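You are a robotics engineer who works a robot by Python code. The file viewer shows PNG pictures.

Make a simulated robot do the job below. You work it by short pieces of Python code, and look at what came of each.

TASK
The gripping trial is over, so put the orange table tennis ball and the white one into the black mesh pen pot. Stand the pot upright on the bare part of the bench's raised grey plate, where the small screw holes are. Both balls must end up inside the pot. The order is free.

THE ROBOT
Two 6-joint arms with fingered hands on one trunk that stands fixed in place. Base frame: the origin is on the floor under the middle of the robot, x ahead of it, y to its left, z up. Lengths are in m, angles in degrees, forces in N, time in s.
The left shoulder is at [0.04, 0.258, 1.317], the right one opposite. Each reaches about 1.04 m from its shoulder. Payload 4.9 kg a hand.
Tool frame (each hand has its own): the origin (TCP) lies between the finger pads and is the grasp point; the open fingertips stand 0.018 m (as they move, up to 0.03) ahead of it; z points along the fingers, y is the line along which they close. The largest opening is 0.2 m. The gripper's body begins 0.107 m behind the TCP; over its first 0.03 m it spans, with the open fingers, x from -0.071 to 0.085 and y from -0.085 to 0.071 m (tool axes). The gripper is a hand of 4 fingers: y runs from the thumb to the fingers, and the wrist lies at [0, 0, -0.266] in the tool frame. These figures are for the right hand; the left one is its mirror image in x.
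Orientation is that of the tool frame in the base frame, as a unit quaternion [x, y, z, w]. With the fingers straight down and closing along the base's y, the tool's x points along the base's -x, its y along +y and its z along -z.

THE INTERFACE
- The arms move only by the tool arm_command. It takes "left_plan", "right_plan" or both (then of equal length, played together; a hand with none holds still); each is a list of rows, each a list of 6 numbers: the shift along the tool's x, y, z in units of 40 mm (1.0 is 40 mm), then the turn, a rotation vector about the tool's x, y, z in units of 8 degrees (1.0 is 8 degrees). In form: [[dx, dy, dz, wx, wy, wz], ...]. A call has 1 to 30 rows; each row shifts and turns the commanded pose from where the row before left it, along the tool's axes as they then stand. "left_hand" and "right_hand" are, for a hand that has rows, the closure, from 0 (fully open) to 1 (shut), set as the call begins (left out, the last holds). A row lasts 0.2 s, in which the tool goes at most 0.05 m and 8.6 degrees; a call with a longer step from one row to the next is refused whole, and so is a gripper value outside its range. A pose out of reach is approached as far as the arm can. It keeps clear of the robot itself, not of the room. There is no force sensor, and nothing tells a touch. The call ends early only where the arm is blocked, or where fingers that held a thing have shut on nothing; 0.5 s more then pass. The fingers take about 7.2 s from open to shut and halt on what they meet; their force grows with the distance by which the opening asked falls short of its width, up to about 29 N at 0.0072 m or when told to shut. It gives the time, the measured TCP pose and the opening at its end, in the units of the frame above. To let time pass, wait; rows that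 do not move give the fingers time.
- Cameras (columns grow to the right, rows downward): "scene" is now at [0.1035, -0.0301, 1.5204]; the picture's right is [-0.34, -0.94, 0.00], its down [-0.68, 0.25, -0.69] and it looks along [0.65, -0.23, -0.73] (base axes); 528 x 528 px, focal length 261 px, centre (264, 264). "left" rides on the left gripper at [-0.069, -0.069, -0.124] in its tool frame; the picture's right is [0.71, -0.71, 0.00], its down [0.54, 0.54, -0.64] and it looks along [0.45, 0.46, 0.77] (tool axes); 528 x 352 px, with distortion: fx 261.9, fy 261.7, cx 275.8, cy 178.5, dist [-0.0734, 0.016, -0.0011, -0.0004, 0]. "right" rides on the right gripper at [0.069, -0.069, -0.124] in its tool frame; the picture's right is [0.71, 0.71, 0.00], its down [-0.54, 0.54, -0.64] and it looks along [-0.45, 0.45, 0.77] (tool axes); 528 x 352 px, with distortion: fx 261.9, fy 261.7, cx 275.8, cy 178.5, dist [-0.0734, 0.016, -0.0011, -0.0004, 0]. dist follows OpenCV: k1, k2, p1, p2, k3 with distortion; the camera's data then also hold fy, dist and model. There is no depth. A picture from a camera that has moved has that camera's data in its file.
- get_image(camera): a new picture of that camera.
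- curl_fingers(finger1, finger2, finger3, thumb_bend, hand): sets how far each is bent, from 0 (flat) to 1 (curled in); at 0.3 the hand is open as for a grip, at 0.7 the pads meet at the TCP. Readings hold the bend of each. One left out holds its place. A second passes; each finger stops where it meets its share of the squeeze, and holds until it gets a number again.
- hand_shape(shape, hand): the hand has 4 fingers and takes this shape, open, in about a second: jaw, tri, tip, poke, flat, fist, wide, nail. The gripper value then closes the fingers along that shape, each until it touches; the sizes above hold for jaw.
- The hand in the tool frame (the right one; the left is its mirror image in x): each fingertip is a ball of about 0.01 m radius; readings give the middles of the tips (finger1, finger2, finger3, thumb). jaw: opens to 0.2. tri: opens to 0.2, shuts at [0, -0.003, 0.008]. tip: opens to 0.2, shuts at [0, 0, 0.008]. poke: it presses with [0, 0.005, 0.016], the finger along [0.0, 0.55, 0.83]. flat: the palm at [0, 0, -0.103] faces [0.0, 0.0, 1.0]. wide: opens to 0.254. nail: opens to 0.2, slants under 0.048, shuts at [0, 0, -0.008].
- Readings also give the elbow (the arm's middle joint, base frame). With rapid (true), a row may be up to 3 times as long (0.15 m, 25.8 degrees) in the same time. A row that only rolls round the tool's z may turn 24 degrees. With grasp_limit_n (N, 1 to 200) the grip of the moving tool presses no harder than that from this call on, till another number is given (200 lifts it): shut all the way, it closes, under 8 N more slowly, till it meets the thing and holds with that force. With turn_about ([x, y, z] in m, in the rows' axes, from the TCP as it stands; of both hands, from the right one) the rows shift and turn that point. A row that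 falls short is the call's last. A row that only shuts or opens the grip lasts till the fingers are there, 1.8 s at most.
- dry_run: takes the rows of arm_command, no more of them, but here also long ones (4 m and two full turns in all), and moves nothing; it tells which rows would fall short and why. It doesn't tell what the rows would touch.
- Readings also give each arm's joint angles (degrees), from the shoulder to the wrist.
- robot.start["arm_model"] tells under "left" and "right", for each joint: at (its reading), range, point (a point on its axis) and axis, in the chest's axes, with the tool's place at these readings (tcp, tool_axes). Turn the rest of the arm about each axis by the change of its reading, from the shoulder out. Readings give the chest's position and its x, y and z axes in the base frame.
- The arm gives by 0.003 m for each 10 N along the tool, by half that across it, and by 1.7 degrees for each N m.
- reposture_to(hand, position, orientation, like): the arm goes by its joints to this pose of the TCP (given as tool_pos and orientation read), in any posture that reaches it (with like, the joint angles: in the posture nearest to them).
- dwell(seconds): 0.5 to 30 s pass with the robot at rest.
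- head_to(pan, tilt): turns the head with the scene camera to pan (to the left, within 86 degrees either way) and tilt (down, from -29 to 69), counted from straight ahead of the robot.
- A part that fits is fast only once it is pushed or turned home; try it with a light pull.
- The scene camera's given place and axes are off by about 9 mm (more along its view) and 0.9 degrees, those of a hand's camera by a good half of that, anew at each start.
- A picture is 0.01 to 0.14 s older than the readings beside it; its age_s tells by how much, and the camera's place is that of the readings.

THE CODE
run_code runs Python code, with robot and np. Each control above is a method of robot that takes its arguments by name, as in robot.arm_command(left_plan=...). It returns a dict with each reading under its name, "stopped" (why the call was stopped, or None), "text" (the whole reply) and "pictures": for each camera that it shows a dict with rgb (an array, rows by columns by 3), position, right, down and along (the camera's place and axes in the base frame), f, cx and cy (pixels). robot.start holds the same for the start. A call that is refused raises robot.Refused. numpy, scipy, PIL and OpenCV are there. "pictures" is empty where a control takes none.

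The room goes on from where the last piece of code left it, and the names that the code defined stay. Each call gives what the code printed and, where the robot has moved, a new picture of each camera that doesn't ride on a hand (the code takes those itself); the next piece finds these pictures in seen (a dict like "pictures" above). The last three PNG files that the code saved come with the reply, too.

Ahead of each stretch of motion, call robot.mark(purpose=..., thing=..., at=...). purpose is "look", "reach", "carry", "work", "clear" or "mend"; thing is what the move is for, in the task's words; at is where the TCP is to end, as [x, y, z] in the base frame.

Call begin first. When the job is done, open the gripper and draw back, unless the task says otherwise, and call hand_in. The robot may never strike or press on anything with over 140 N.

Request:
begin()

```text
The code runs in /workdir/runs/start0.
clock: 0.0
left_tool_pos: [0.7365, -0.0489, 1.1827]
left_orientation: [0.19, 0.982, 0.0, 0.0]
left_width: 0.2
left_shape: jaw
left_bend: [0.3, 0.3, 0.3, 0.3]
left_fingertips: [[-0.1102, 0.0, 0.0084], [-0.0005, 0.1099, 0.0083], [0.1104, -0.0002, 0.0081], [0.0003, -0.1098, 0.008]]
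left_joint angles: [99.5, -23.5, 0.0, 2.3, 48.4, -126.0, 136.6]
left_elbow: [0.3724, 0.1104, 1.4039]
right_tool_pos: [0.44, -0.5003, 1.2104]
right_orientation: [0.188, 0.982, 0.0, 0.001]
right_width: 0.1998
right_shape: jaw
right_bend: [0.3, 0.3, 0.3, 0.3]
right_fingertips: [[0.1089, 0.0007, 0.0079], [-0.0002, 0.1093, 0.0071], [-0.1085, -0.0005, 0.0083], [0.0007, -0.1103, 0.008]]
right_joint angles: [7.5, 113.5, 0.0, 110.5, -100.0, 108.2, 96.0]
right_elbow: [0.0516, -0.6031, 1.4717]
chest position: [-0.0, 0.0011, 1.3161]
chest axes: [[1.0, 0.0, 0.0], [0.0, 1.0, 0.0], [0.0, 0.0, 1.0]]
head pan, tilt: [-19.9, 46.7]
at 0 s; pictures: scene
```

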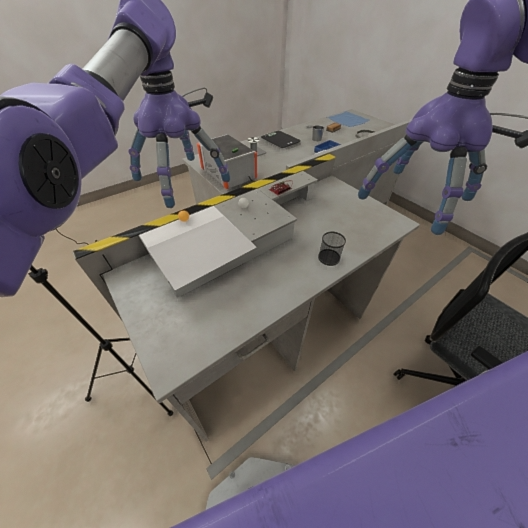

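```python
import numpy as np, cv2, json
from PIL import Image
print({k:v for k,v in robot.start.items() if k not in('pictures','text')})
P={}
for c in ['scene','left','right']:
    r=robot.get_image(camera=c)
    p=r['pictures'][c]; P[c]=p
    print(c,{k:v for k,v in p.items() if k!='rgb'})
def save(p,name,box=None,s=2):
    im=Image.fromarray(p['rgb'])
    if box: im=im.crop(box)
    im=im.resize((int(im.width*s),int(im.height*s)),Image.BICUBIC); im.save(name)
save(P['scene'],'s.png',(120,140,380,320),5)
save(P['left'],'l.png',None,2.5)
save(P['right'],'r.png',None,2.5)
```

```text
{'stopped': None, 'clock': 0.0, 'left_tool_pos': [0.7365, -0.0489, 1.1827], 'left_orientation': [0.19, 0.982, 0.0, 0.0], 'left_width': 0.2, 'left_shape': 'jaw', 'left_bend': [0.3, 0.3, 0.3, 0.3], 'left_fingertips': [[-0.1102, 0.0, 0.0084], [-0.0005, 0.1099, 0.0083], [0.1104, -0.0002, 0.0081], [0.0003, -0.1098, 0.008]], 'left_joint angles': [99.5, -23.5, 0.0, 2.3, 48.4, -126.0, 136.6], 'left_elbow': [0.3724, 0.1104, 1.4039], 'right_tool_pos': [0.44, -0.5003, 1.2104], 'right_orientation': [0.188, 0.982, 0.0, 0.001], 'right_width': 0.1998, 'right_shape': 'jaw', 'right_bend': [0.3, 0.3, 0.3, 0.3], 'right_fingertips': [[0.1089, 0.0007, 0.0079], [-0.0002, 0.1093, 0.0071], [-0.1085, -0.0005, 0.0083], [0.0007, -0.1103, 0.008]], 'right_joint angles': [7.5, 113.5, 0.0, 110.5, -100.0, 108.2, 96.0], 'right_elbow': [0.0516, -0.6031, 1.4717], 'chest position': [-0.0, 0.0011, 1.3161], 'chest axes': [[1.0, 0.0, 0.0], [0.0, 1.0, 0.0], [0.0, 0.0, 1.0]], 'head pan, tilt': [-19.9, 46.7], 'arm_model': {'left': {'at': [99.46, -23.49, 0.0, 2.33, 48.35, -126.0, 136.59], 'range': [[-66.0, 170.0], [-23.0, 147.0], [0.0, 0.0], [2.0, 144.0], [-164.0, 164.0], [-164.0, 164.0], [-172.0, 172.0]], 'point': [[0.04, 0.1816, 0.0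], [0.04, 0.2581, 0.0], [0.1413, 0.2135, 0.0169], [0.3722, 0.1094, 0.0886], [0.493, 0.0581, 0.0808], [0.7357, -0.0496, 0.1324], [0.7357, -0.0496, 0.0774]], 'axis': [[0.0, -1.0, 0.0], [-0.1644, 0.0, 0.9864], [0.0, 0.0, 0.0], [-0.3931, -0.9171, -0.0655], [-0.8972, 0.3982, -0.1907], [-0.8051, -0.3181, 0.5007], [0.0003, 0.0009, 1.0]], 'slides': [False, False, False, False, False, False, False], 'tcp': [0.7357, -0.0498, -0.1333], 'tool_axes': [[-0.9283, 0.3718, -0.0001], [0.3718, 0.9283, -0.001], [-0.0003, -0.0009, -1.0]]}, 'right': {'at': [7.52, 113.53, 0.0, 110.52, -100.0, 108.17, 95.96], 'range': [[-66.0, 170.0], [-23.0, 147.0], [0.0, 0.0], [2.0, 144.0], [-164.0, 164.0], [-164.0, 164.0], [-172.0, 172.0]], 'point': [[0.04, -0.1817, 0.0], [0.04, -0.2581, 0.0], [0.0342, -0.3608, 0.0443], [0.053, -0.6003, 0.152], [0.1833, -0.5875, 0.1635], [0.4395, -0.5005, 0.1592], [0.4395, -0.5005, 0.1042]], 'axis': [[0.0, -1.0, 0.0], [-0.9914, 0.0, -0.1308], [0.0, 0.0, 0.0], [-0.1199, 0.3992, 0.909], [0.9468, 0.3214, -0.0162], [0.237, 0.833, -0.5], [0.0001, 0.0002, -1.0]], 'slides': [False, False, False, False, False, False, False], 'tcp': [0.4395, -0.5005, -0.1066], 'tool_axes': [[-0.9282, 0.372, 0.0], [0.372, 0.9282, 0.0002], [0.0001, 0.0002, -1.0]]}}}
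scene {'position': array([ 0.1035, -0.0301,  1.5204]), 'right': array([-0.3396, -0.9406,  0.    ]), 'down': array([-0.6841,  0.247 , -0.6862]), 'along': array([ 0.6455, -0.233 , -0.7274]), 'f': 261.3, 'cx': 264.0, 'cy': 264.0, 'age_s': 0.042}
left {'position': array([ 0.7748, -0.1388,  1.3065]), 'right': array([-0.9193, -0.3934,  0.0011]), 'down': array([-0.3009,  0.7051,  0.6421]), 'along': array([-0.2534,  0.5899, -0.7667]), 'f': 261.9, 'cx': 275.8, 'cy': 178.5, 'fy': 261.7, 'dist': array([-0.0734,  0.016 , -0.0011, -0.0004,  0.    ]), 'model': 'radial', 'age_s': 0.046}
right {'position': array([ 0.3495, -0.5392,  1.3343]), 'right': array([-3.927e-01,  9.196e-01,  5.000e-04]), 'down': array([0.7049, 0.3006, 0.6425]), 'along': array([ 0.5907,  0.2527, -0.7663]), 'f': 261.9, 'cx': 275.8, 'cy': 178.5, 'fy': 261.7, 'dist': array([-0.0734,  0.016 , -0.0011, -0.0004,  0.    ]), 'model': 'radial', 'age_s': 0.039}
at 0 s; pictures: s.png, l.png, r.png
```

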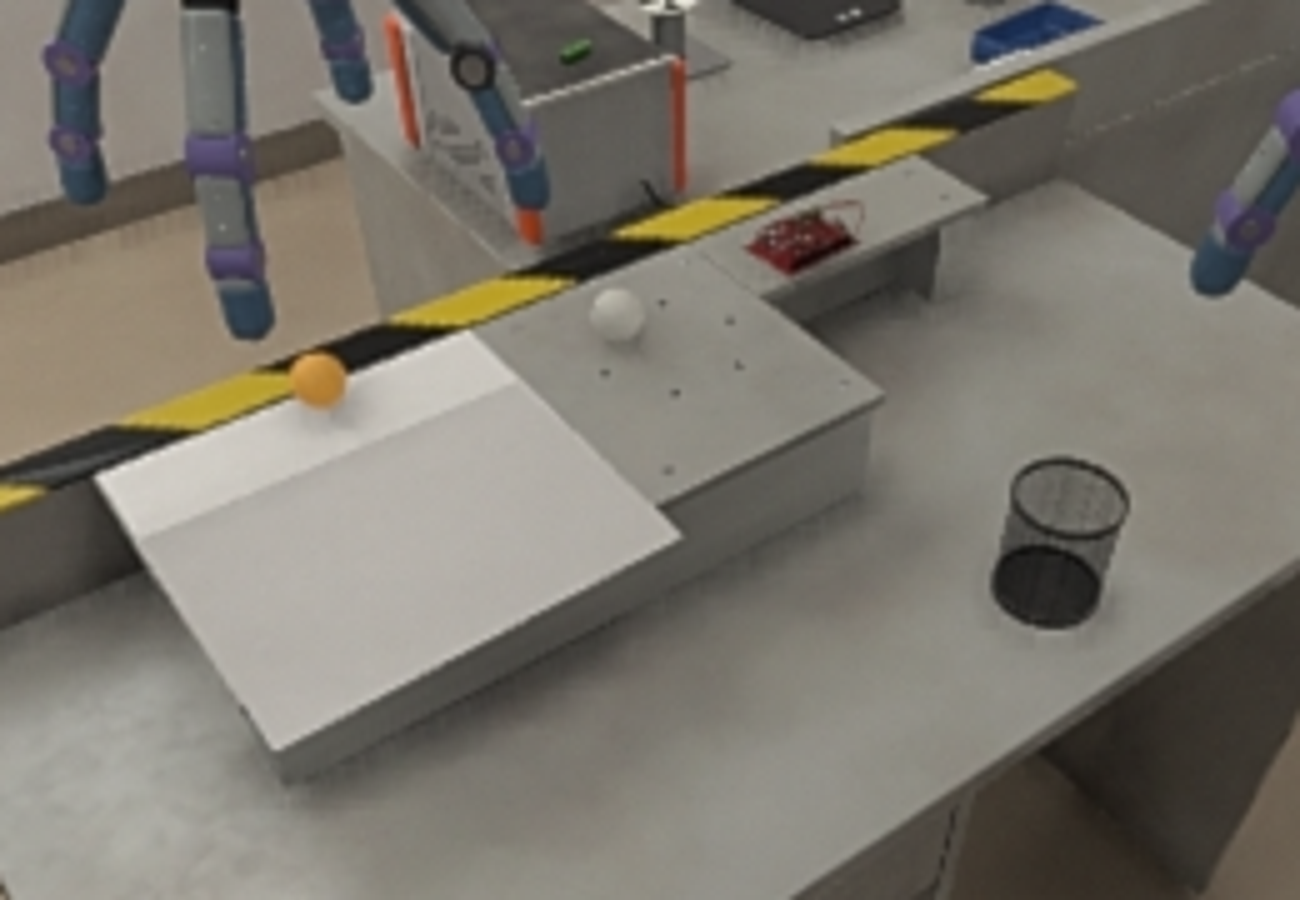

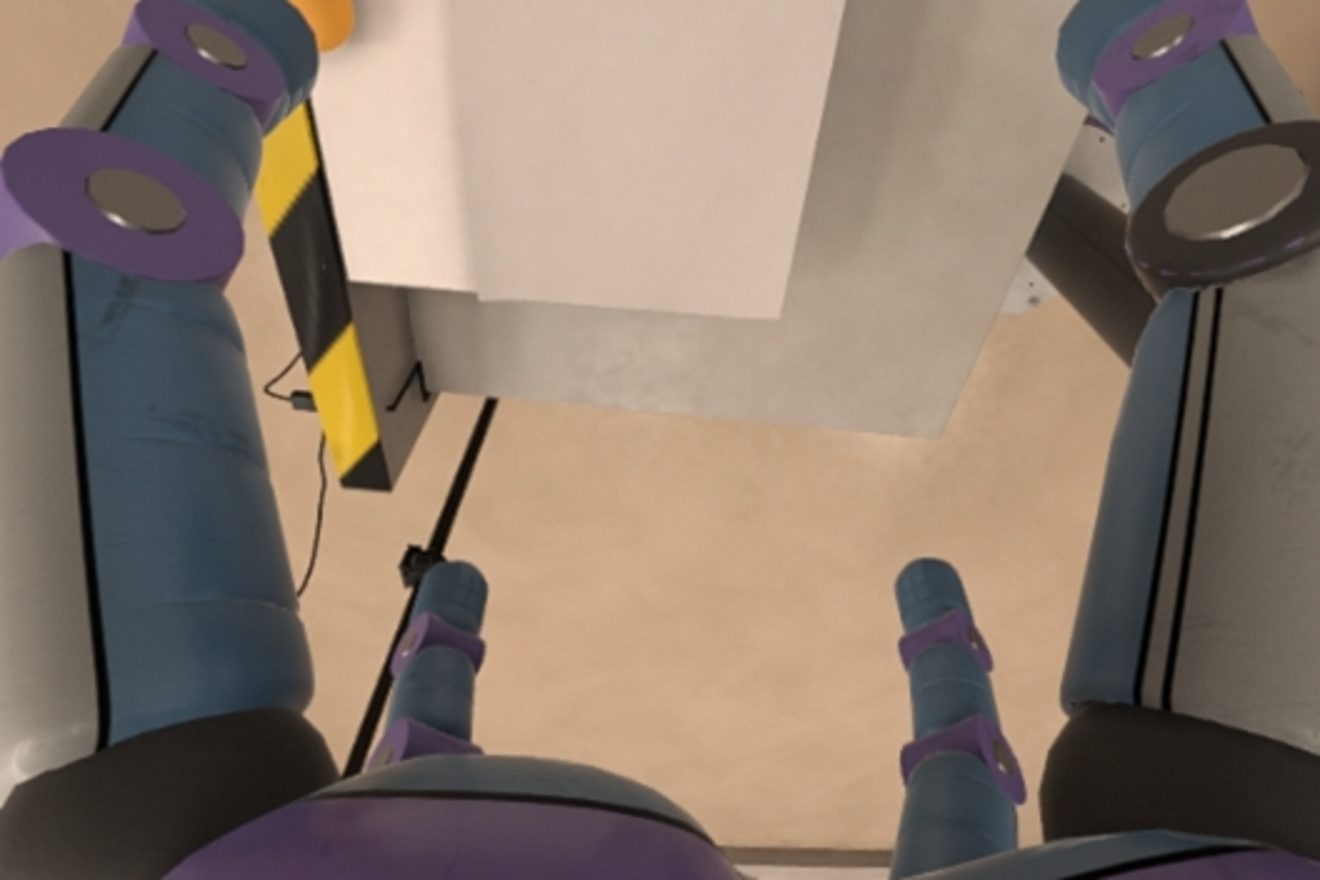

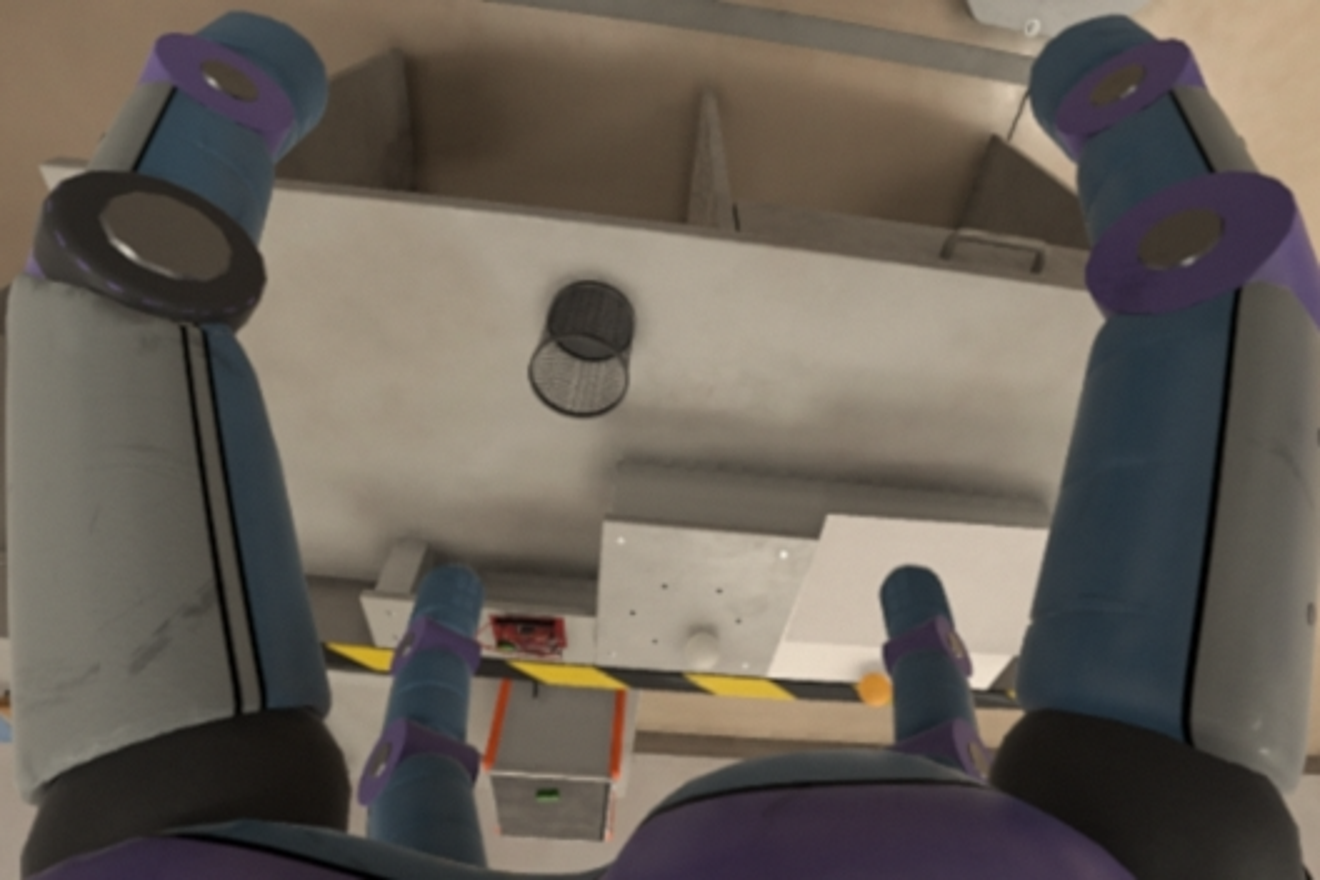

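```python
def grid(p,name,box,s=8,step=10):
    from PIL import ImageDraw
    im=Image.fromarray(p['rgb']).crop(box); im=im.resize((im.width*s,im.height*s),Image.BICUBIC)
    d=ImageDraw.Draw(im)
    for x in range((box[0]//step+1)*step,box[2],step):
        X=(x-box[0]+0.5)*s; d.line([(X,0),(X,8)],fill=(255,0,0)); d.text((X+2,8),str(x),fill=(255,0,0))
    for y in range((box[1]//step+1)*step,box[3],step):
        Y=(y-box[1]+0.5)*s; d.line([(0,Y),(8,Y)],fill=(255,0,0)); d.text((10,Y-4),str(y),fill=(255,0,0))
    im.save(name)
# average multiple frames for noise
def avg(c,n=6):
    ps=[robot.get_image(camera=c)['pictures'][c] for _ in range(n)]
    p=dict(ps[-1]); p['rgb']=np.mean([q['rgb'].astype(float) for q in ps],0).round().astype(np.uint8); return p
P={c:avg(c) for c in ['scene','left','right']}
P0=P
grid(P['scene'],'s.png',(200,170,360,280),8)
grid(P['right'],'r.png',(200,100,380,300),6)
grid(P['scene'],'s2.png',(120,180,270,310),8)
print(robot.get_image(camera='scene')['text'])
```

```text
taken
at 0 s; pictures: s.png, r.png, s2.png
```

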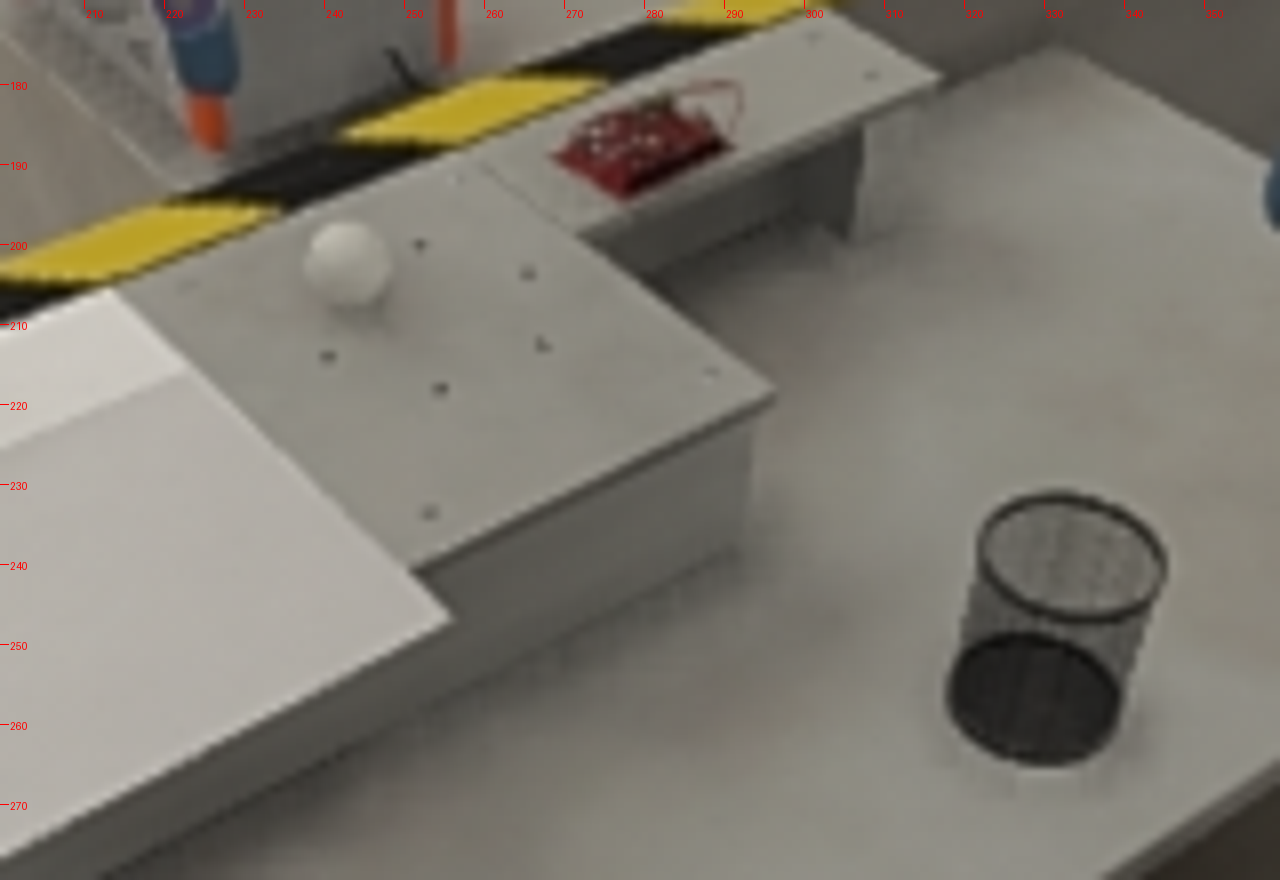

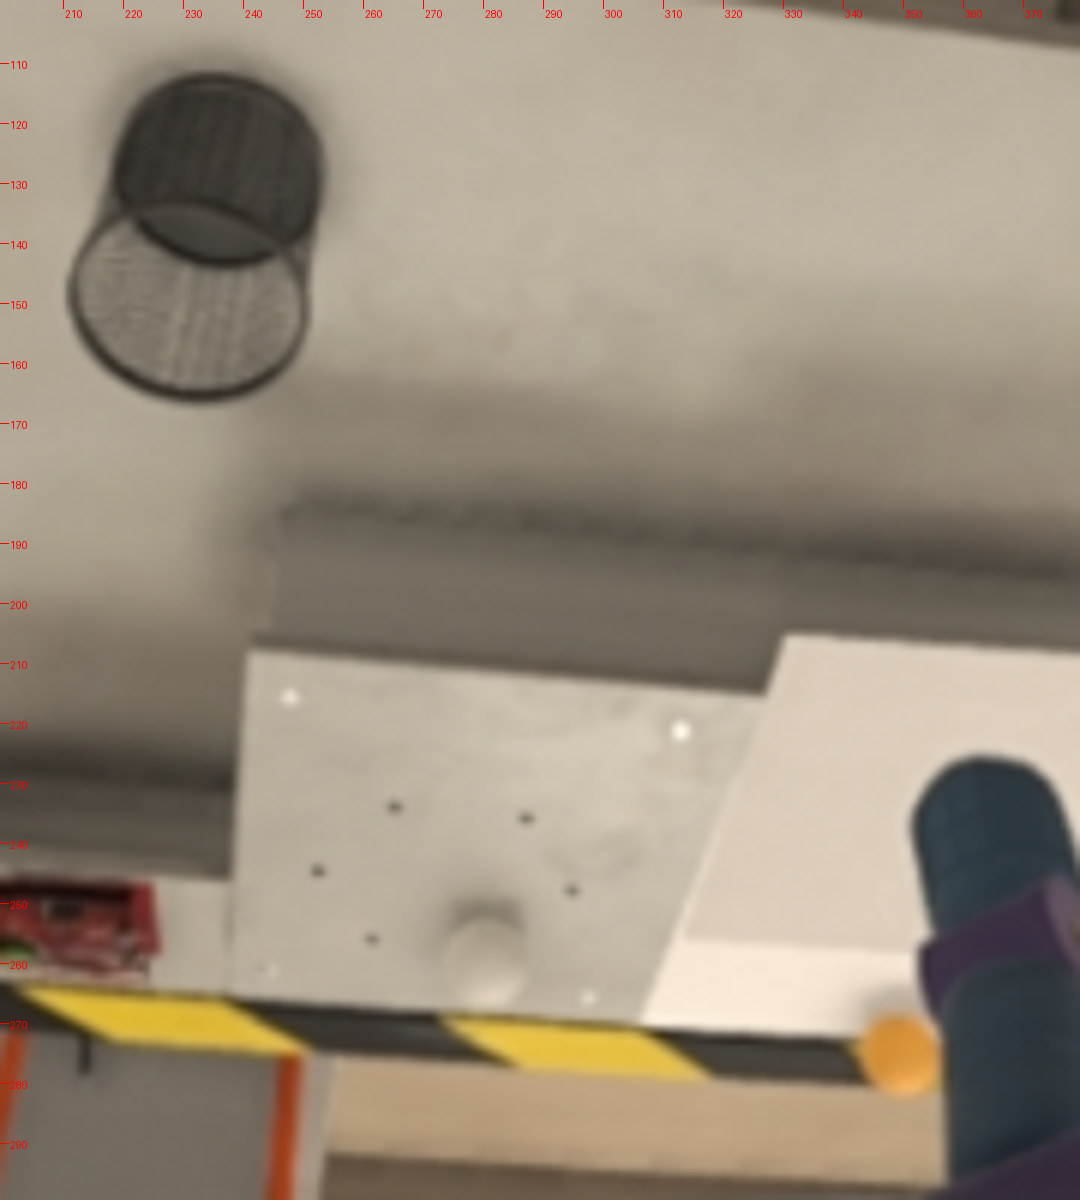

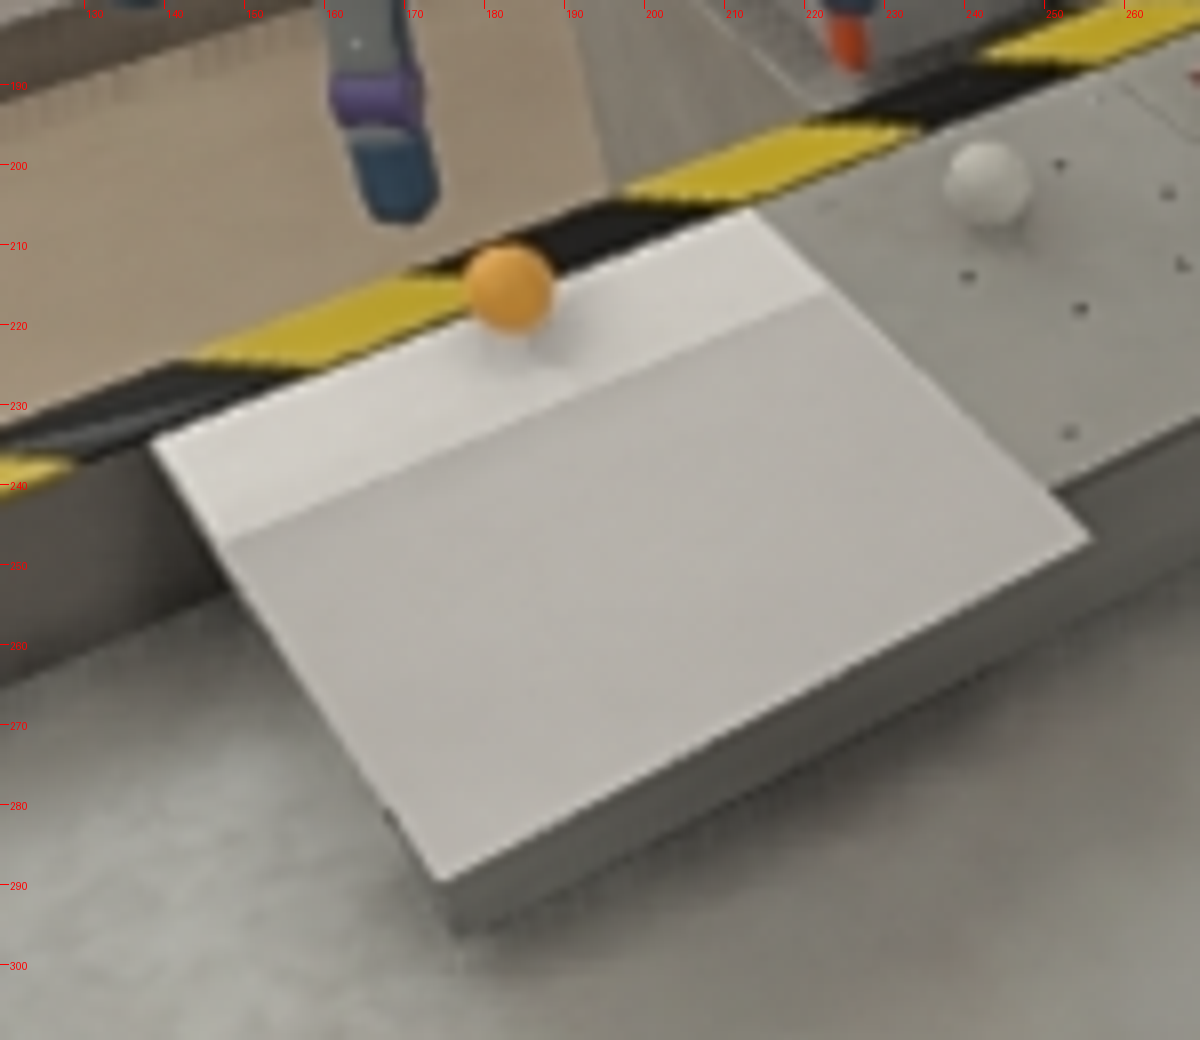

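```python
def ray(p,u,v):
    if 'dist' in p:
        K=np.array([[p['f'],0,p['cx']],[0,p['fy'],p['cy']],[0,0,1.]])
        x,y=cv2.undistortPoints(np.array([[[u,v]]],float),K,np.array(p['dist'],float))[0,0]
    else: x,y=(u-p['cx'])/p['f'],(v-p['cy'])/p['f']
    d=x*np.array(p['right'])+y*np.array(p['down'])+np.array(p['along'])
    return np.array(p['position'],float),d/np.linalg.norm(d)
def proj(p,X):
    X=np.atleast_2d(np.array(X,float))-p['position']
    C=np.stack([X@p['right'],X@p['down'],X@p['along']],1)
    if 'dist' in p:
        K=np.array([[p['f'],0,p['cx']],[0,p['fy'],p['cy']],[0,0,1.]])
        return cv2.projectPoints(C,np.zeros(3),np.zeros(3),K,np.array(p['dist'],float))[0][:,0]
    return np.stack([C[:,0]/C[:,2]*p['f']+p['cx'],C[:,1]/C[:,2]*p['f']+p['cy']],1)
def tri(*rs):
    A=np.zeros((3,3));b=np.zeros(3)
    for o,d in rs:
        M=np.eye(3)-np.outer(d,d);A+=M;b+=M@o
    X=np.linalg.solve(A,b)
    return X,[np.linalg.norm(np.cross(X-o,d)) for o,d in rs]
def onz(p,u,v,z):
    o,d=ray(p,u,v);return o+d*(z-o[2])/d[2]
S=lambda x,y:(200+x/8-.5,170+y/8-.5)
S2=lambda x,y:(120+x/8-.5,180+y/8-.5)
Rr=lambda x,y:(200+x/6-.5,100+y/6-.5)
pairs={'h1':(S(420,244),Rr(372,939)),'h2':(S(528,273),Rr(318,871)),'h3':(S(543,345),Rr(394,806)),'h4':(S(440,388),Rr(526,818)),'h5':(S(328,356),Rr(572,890)),
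'scrFR':(S(711,372),Rr(290,697)),'scrFL':(S(430,513),Rr(681,730)),'plateFR':(S(777,390),Rr(248,650)),'sheetFR':(S(455,620),Rr(785,634)),
'sheetBR':(S(110,288),Rr(640,1022)),'fold':(S(190,371),Rr(684,938)),
'white':(S(347,264),Rr(485,963)),'orange':(S2(510,289),Rr(900,1055)),'potbot':(S(1034,699),Rr(218,170)),'pottop':(S(1072,557),Rr(188,301)),'boxbot':(S(740,550),Rr(280,512))}
np.set_printoptions(precision=4,suppress=True,linewidth=160)
for k,(a,b) in pairs.items():
    X,e=tri(ray(P['scene'],*a),ray(P['right'],*b));print(k,X,np.round(e,4))
grid(P['left'],'l.png',(90,0,400,210),4,20)
```

```text
h1 [ 1.0108 -0.3071  0.8903] [0.0147 0.0147]
h2 [ 0.9664 -0.352   0.8904] [0.0144 0.0144]
h3 [ 0.903  -0.3372  0.8918] [0.0142 0.0142]
h4 [ 0.8869 -0.2778  0.892 ] [0.0141 0.0141]
h5 [ 0.9298 -0.2334  0.8922] [0.0143 0.0143]
scrFR [ 0.8494 -0.4059  0.8945] [0.0151 0.0151]
scrFL [ 0.7992 -0.2439  0.8945] [0.0123 0.0123]
plateFR [ 0.8281 -0.4315  0.8936] [0.0139 0.0139]
sheetFR [ 0.7299 -0.2327  0.8934] [0.0115 0.0115]
sheetBR [ 1.0283 -0.1443  0.8898] [0.0141 0.0141]
fold [ 0.9402 -0.1657  0.8944] [0.013 0.013]
white [ 0.9792 -0.2583  0.9096] [0.0138 0.0138]
orange [ 0.9719 -0.0184  0.9109] [0.0125 0.0125]
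potbot [ 0.6677 -0.5034  0.8098] [0.0142 0.0142]
pottop [ 0.6683 -0.5036  0.8981] [0.0138 0.0138]
boxbot [ 0.8353 -0.4234  0.7917] [0.011 0.011]
at 0 s; pictures: l.png
```

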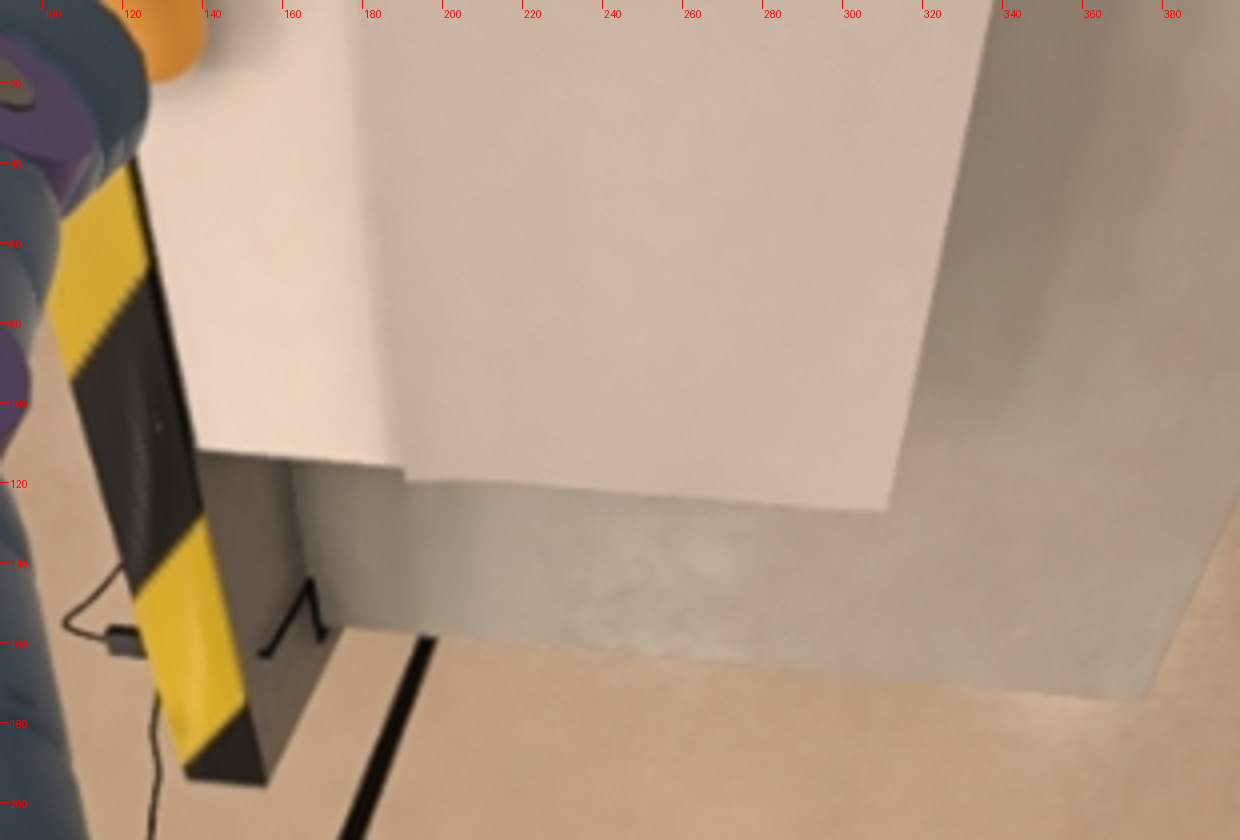

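```python
from scipy.spatial.transform import Rotation as R
from PIL import ImageDraw
st=robot.start
def pose(r,h): return np.array(r[h+'_tool_pos'],float),R.from_quat(r[h+'_orientation'])
def tips(r,h):
    p,q=pose(r,h);return p+q.apply(np.array(r[h+'_fingertips']))
def overlay(p,name,pts,box=None,s=3,rad=None,step=20):
    H,W=p['rgb'].shape[:2]
    box=box or (0,0,W,H)
    grid(p,name,box,s,step);im=Image.open(name);d=ImageDraw.Draw(im)
    for X in pts:
        u,v=proj(p,X)[0];x=(u-box[0]+.5)*s;y=(v-box[1]+.5)*s
        d.ellipse([x-1.5,y-1.5,x+1.5,y+1.5],fill=(0,255,0))
        if rad:
            w=np.array(X)-p['position'];L=np.linalg.norm(w);w/=L;a=np.cross(w,[0.3,0.2,1]);a/=np.linalg.norm(a);b=np.cross(w,a)
            rr=rad/np.sqrt(1-(rad/L)**2)
            c=proj(p,[X+rr*(a*np.cos(t)+b*np.sin(t)) for t in np.linspace(0,6.283,40)])
            d.line([((u-box[0]+.5)*s,(v-box[1]+.5)*s) for u,v in c],fill=(0,255,0))
    im.save(name)
overlay(P['scene'],'s.png',list(tips(st,'left'))+list(tips(st,'right')),(110,60,528,260),3,0.01)
overlay(P['left'],'l.png',tips(st,'left'),None,2,0.01)
overlay(P['right'],'r.png',tips(st,'right'),None,2,0.01)
```

```text
at 0 s; pictures: s.png, l.png, r.png
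```

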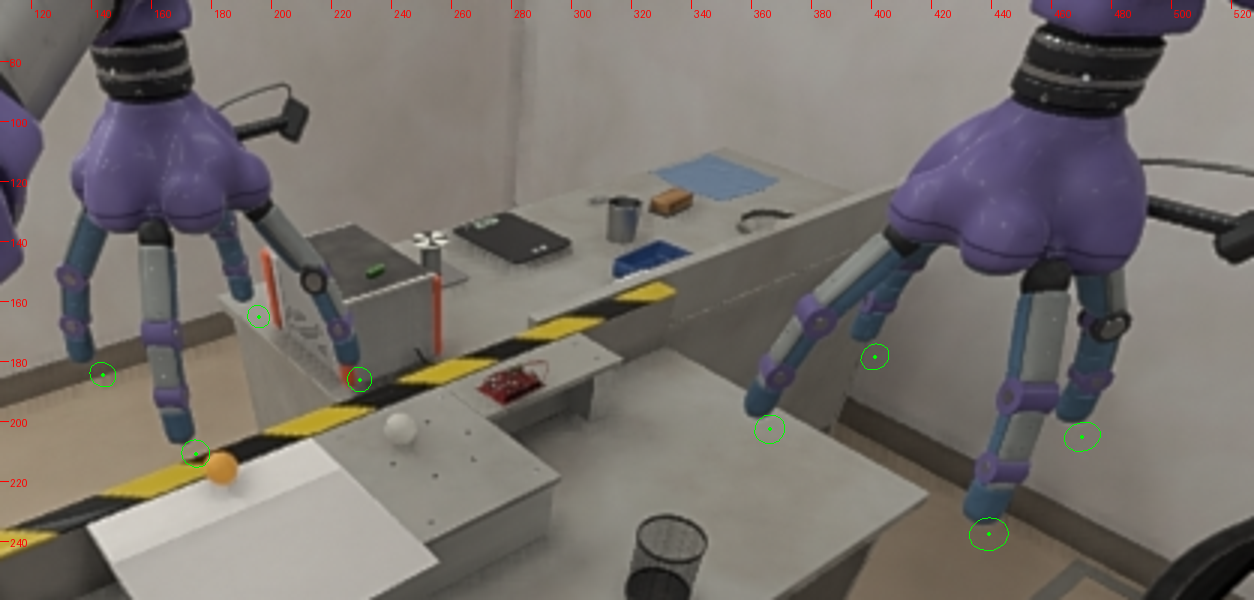

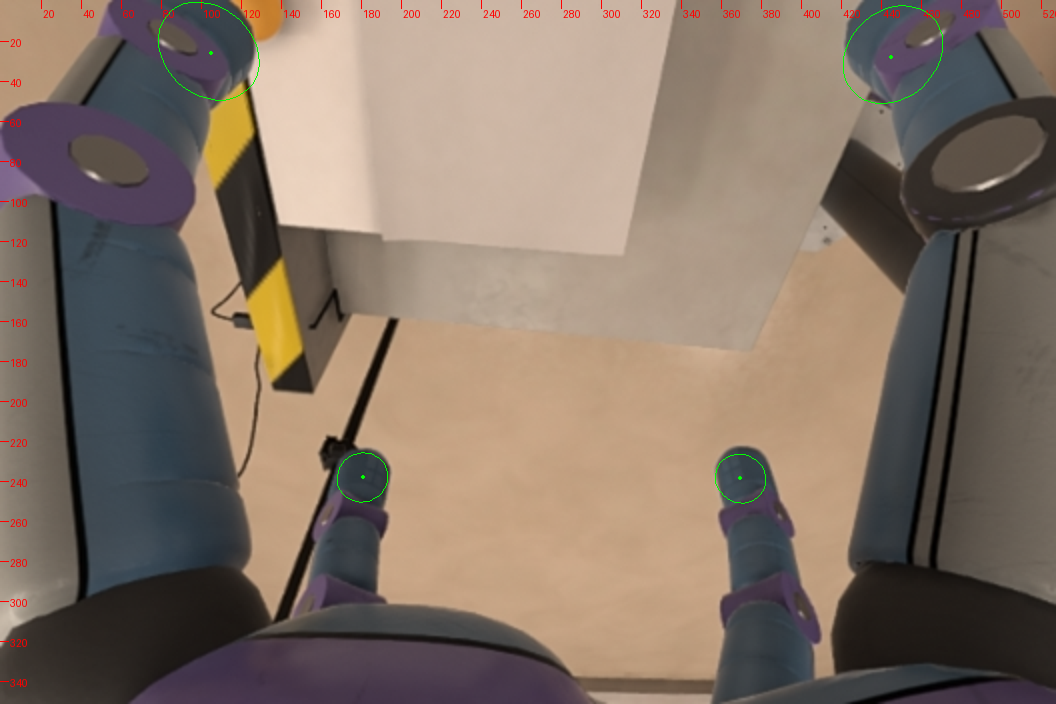

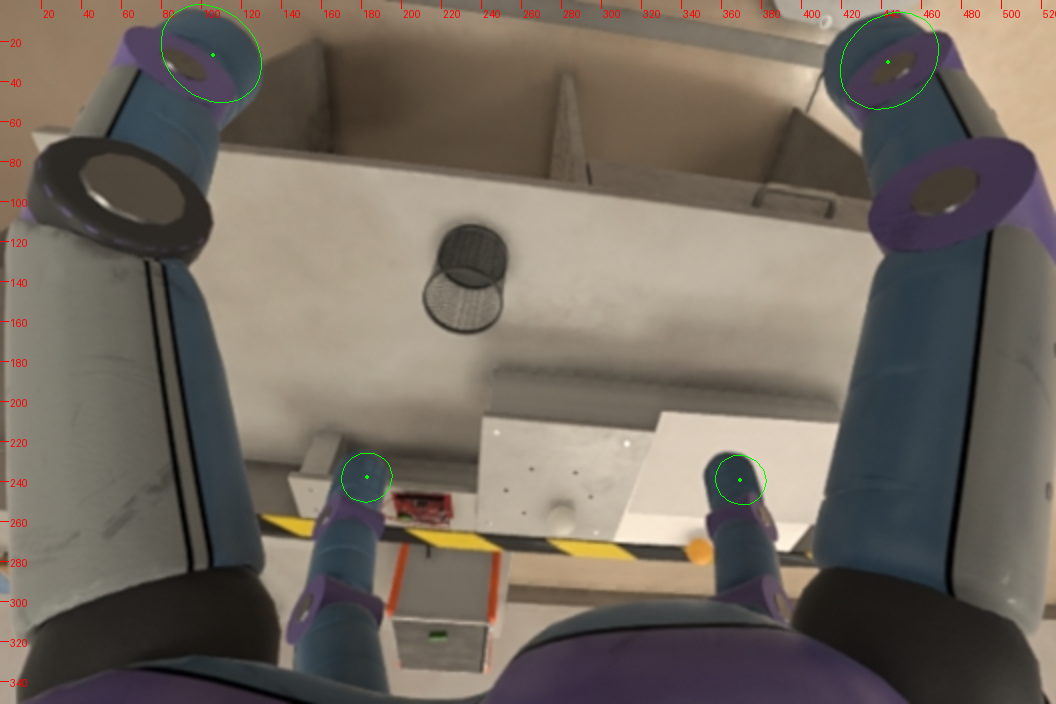

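```python
grid(P['scene'],'s.png',(120,135,240,215),10)
grid(P['scene'],'s2.png',(350,150,490,240),9)
grid(P['scene'],'s3.png',(50,220,310,500),4,20)
```

```text
at 0 s; pictures: s.png, s2.png, s3.png
```

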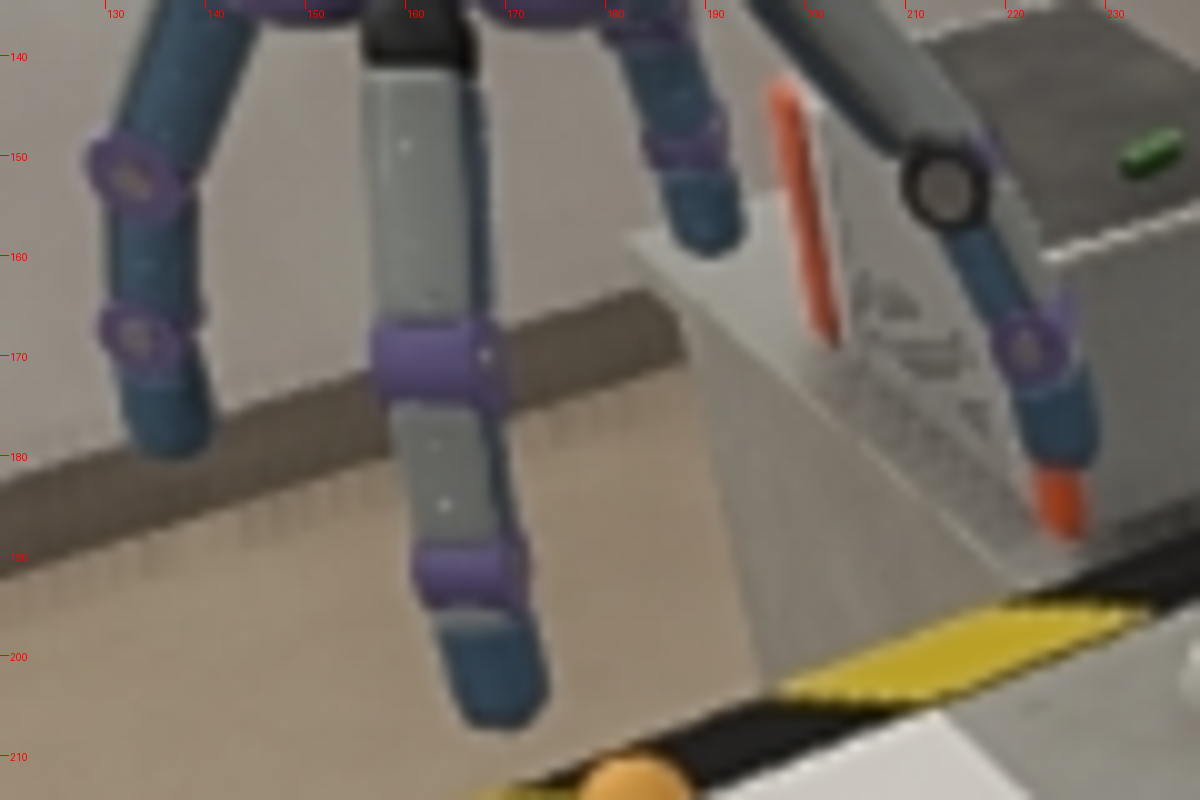

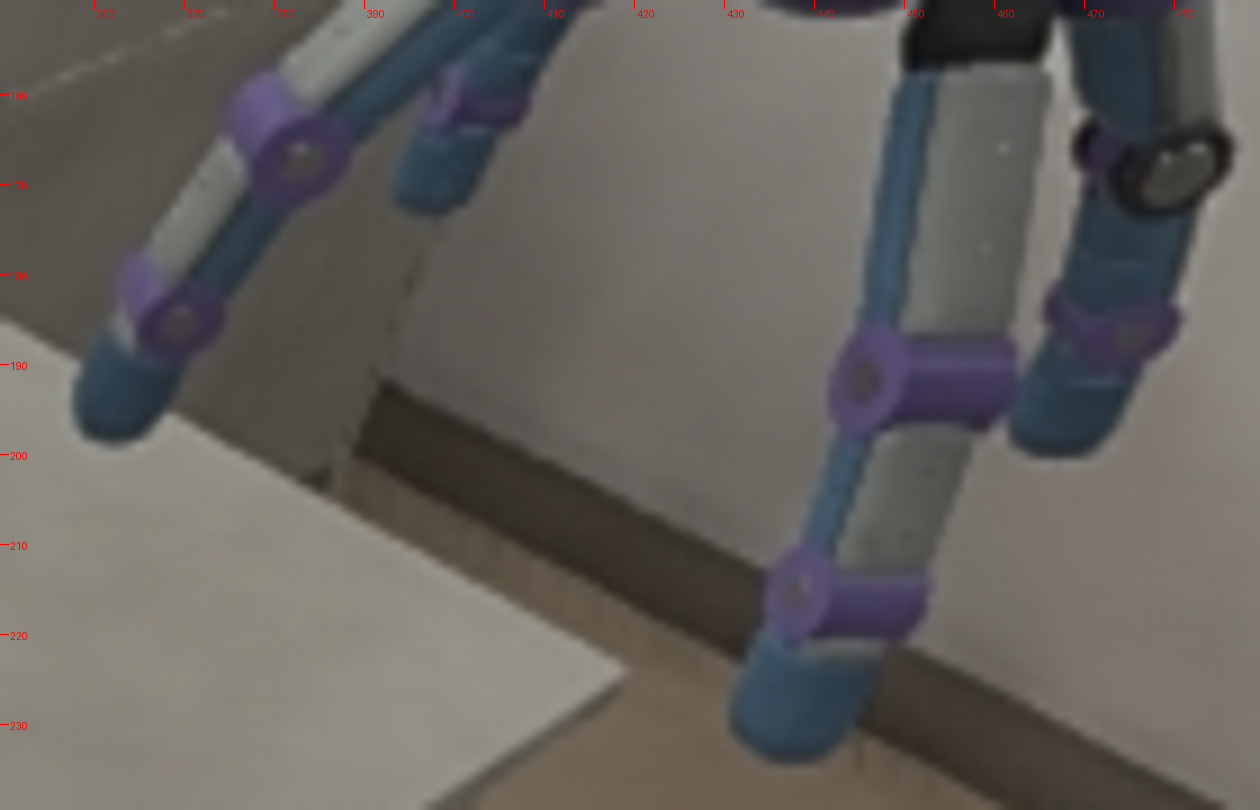

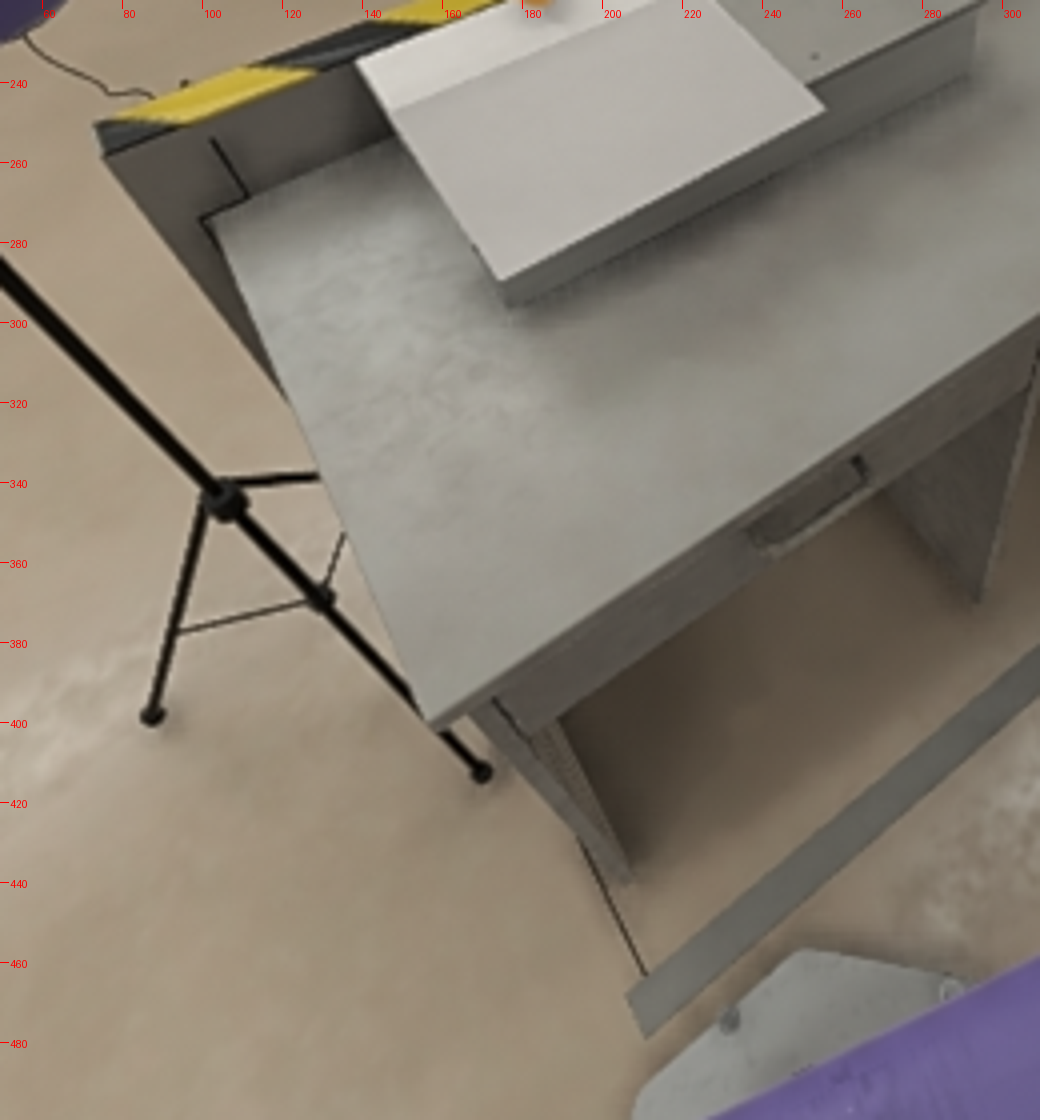

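```python
grid(P['right'],'r1.png',(0,0,270,300),4,20)
grid(P['right'],'r2.png',(258,0,528,300),4,20)
grid(P['scene'],'s4.png',(250,130,440,390),4,20)
```

```text
at 0 s; pictures: r1.png, r2.png, s4.png
```

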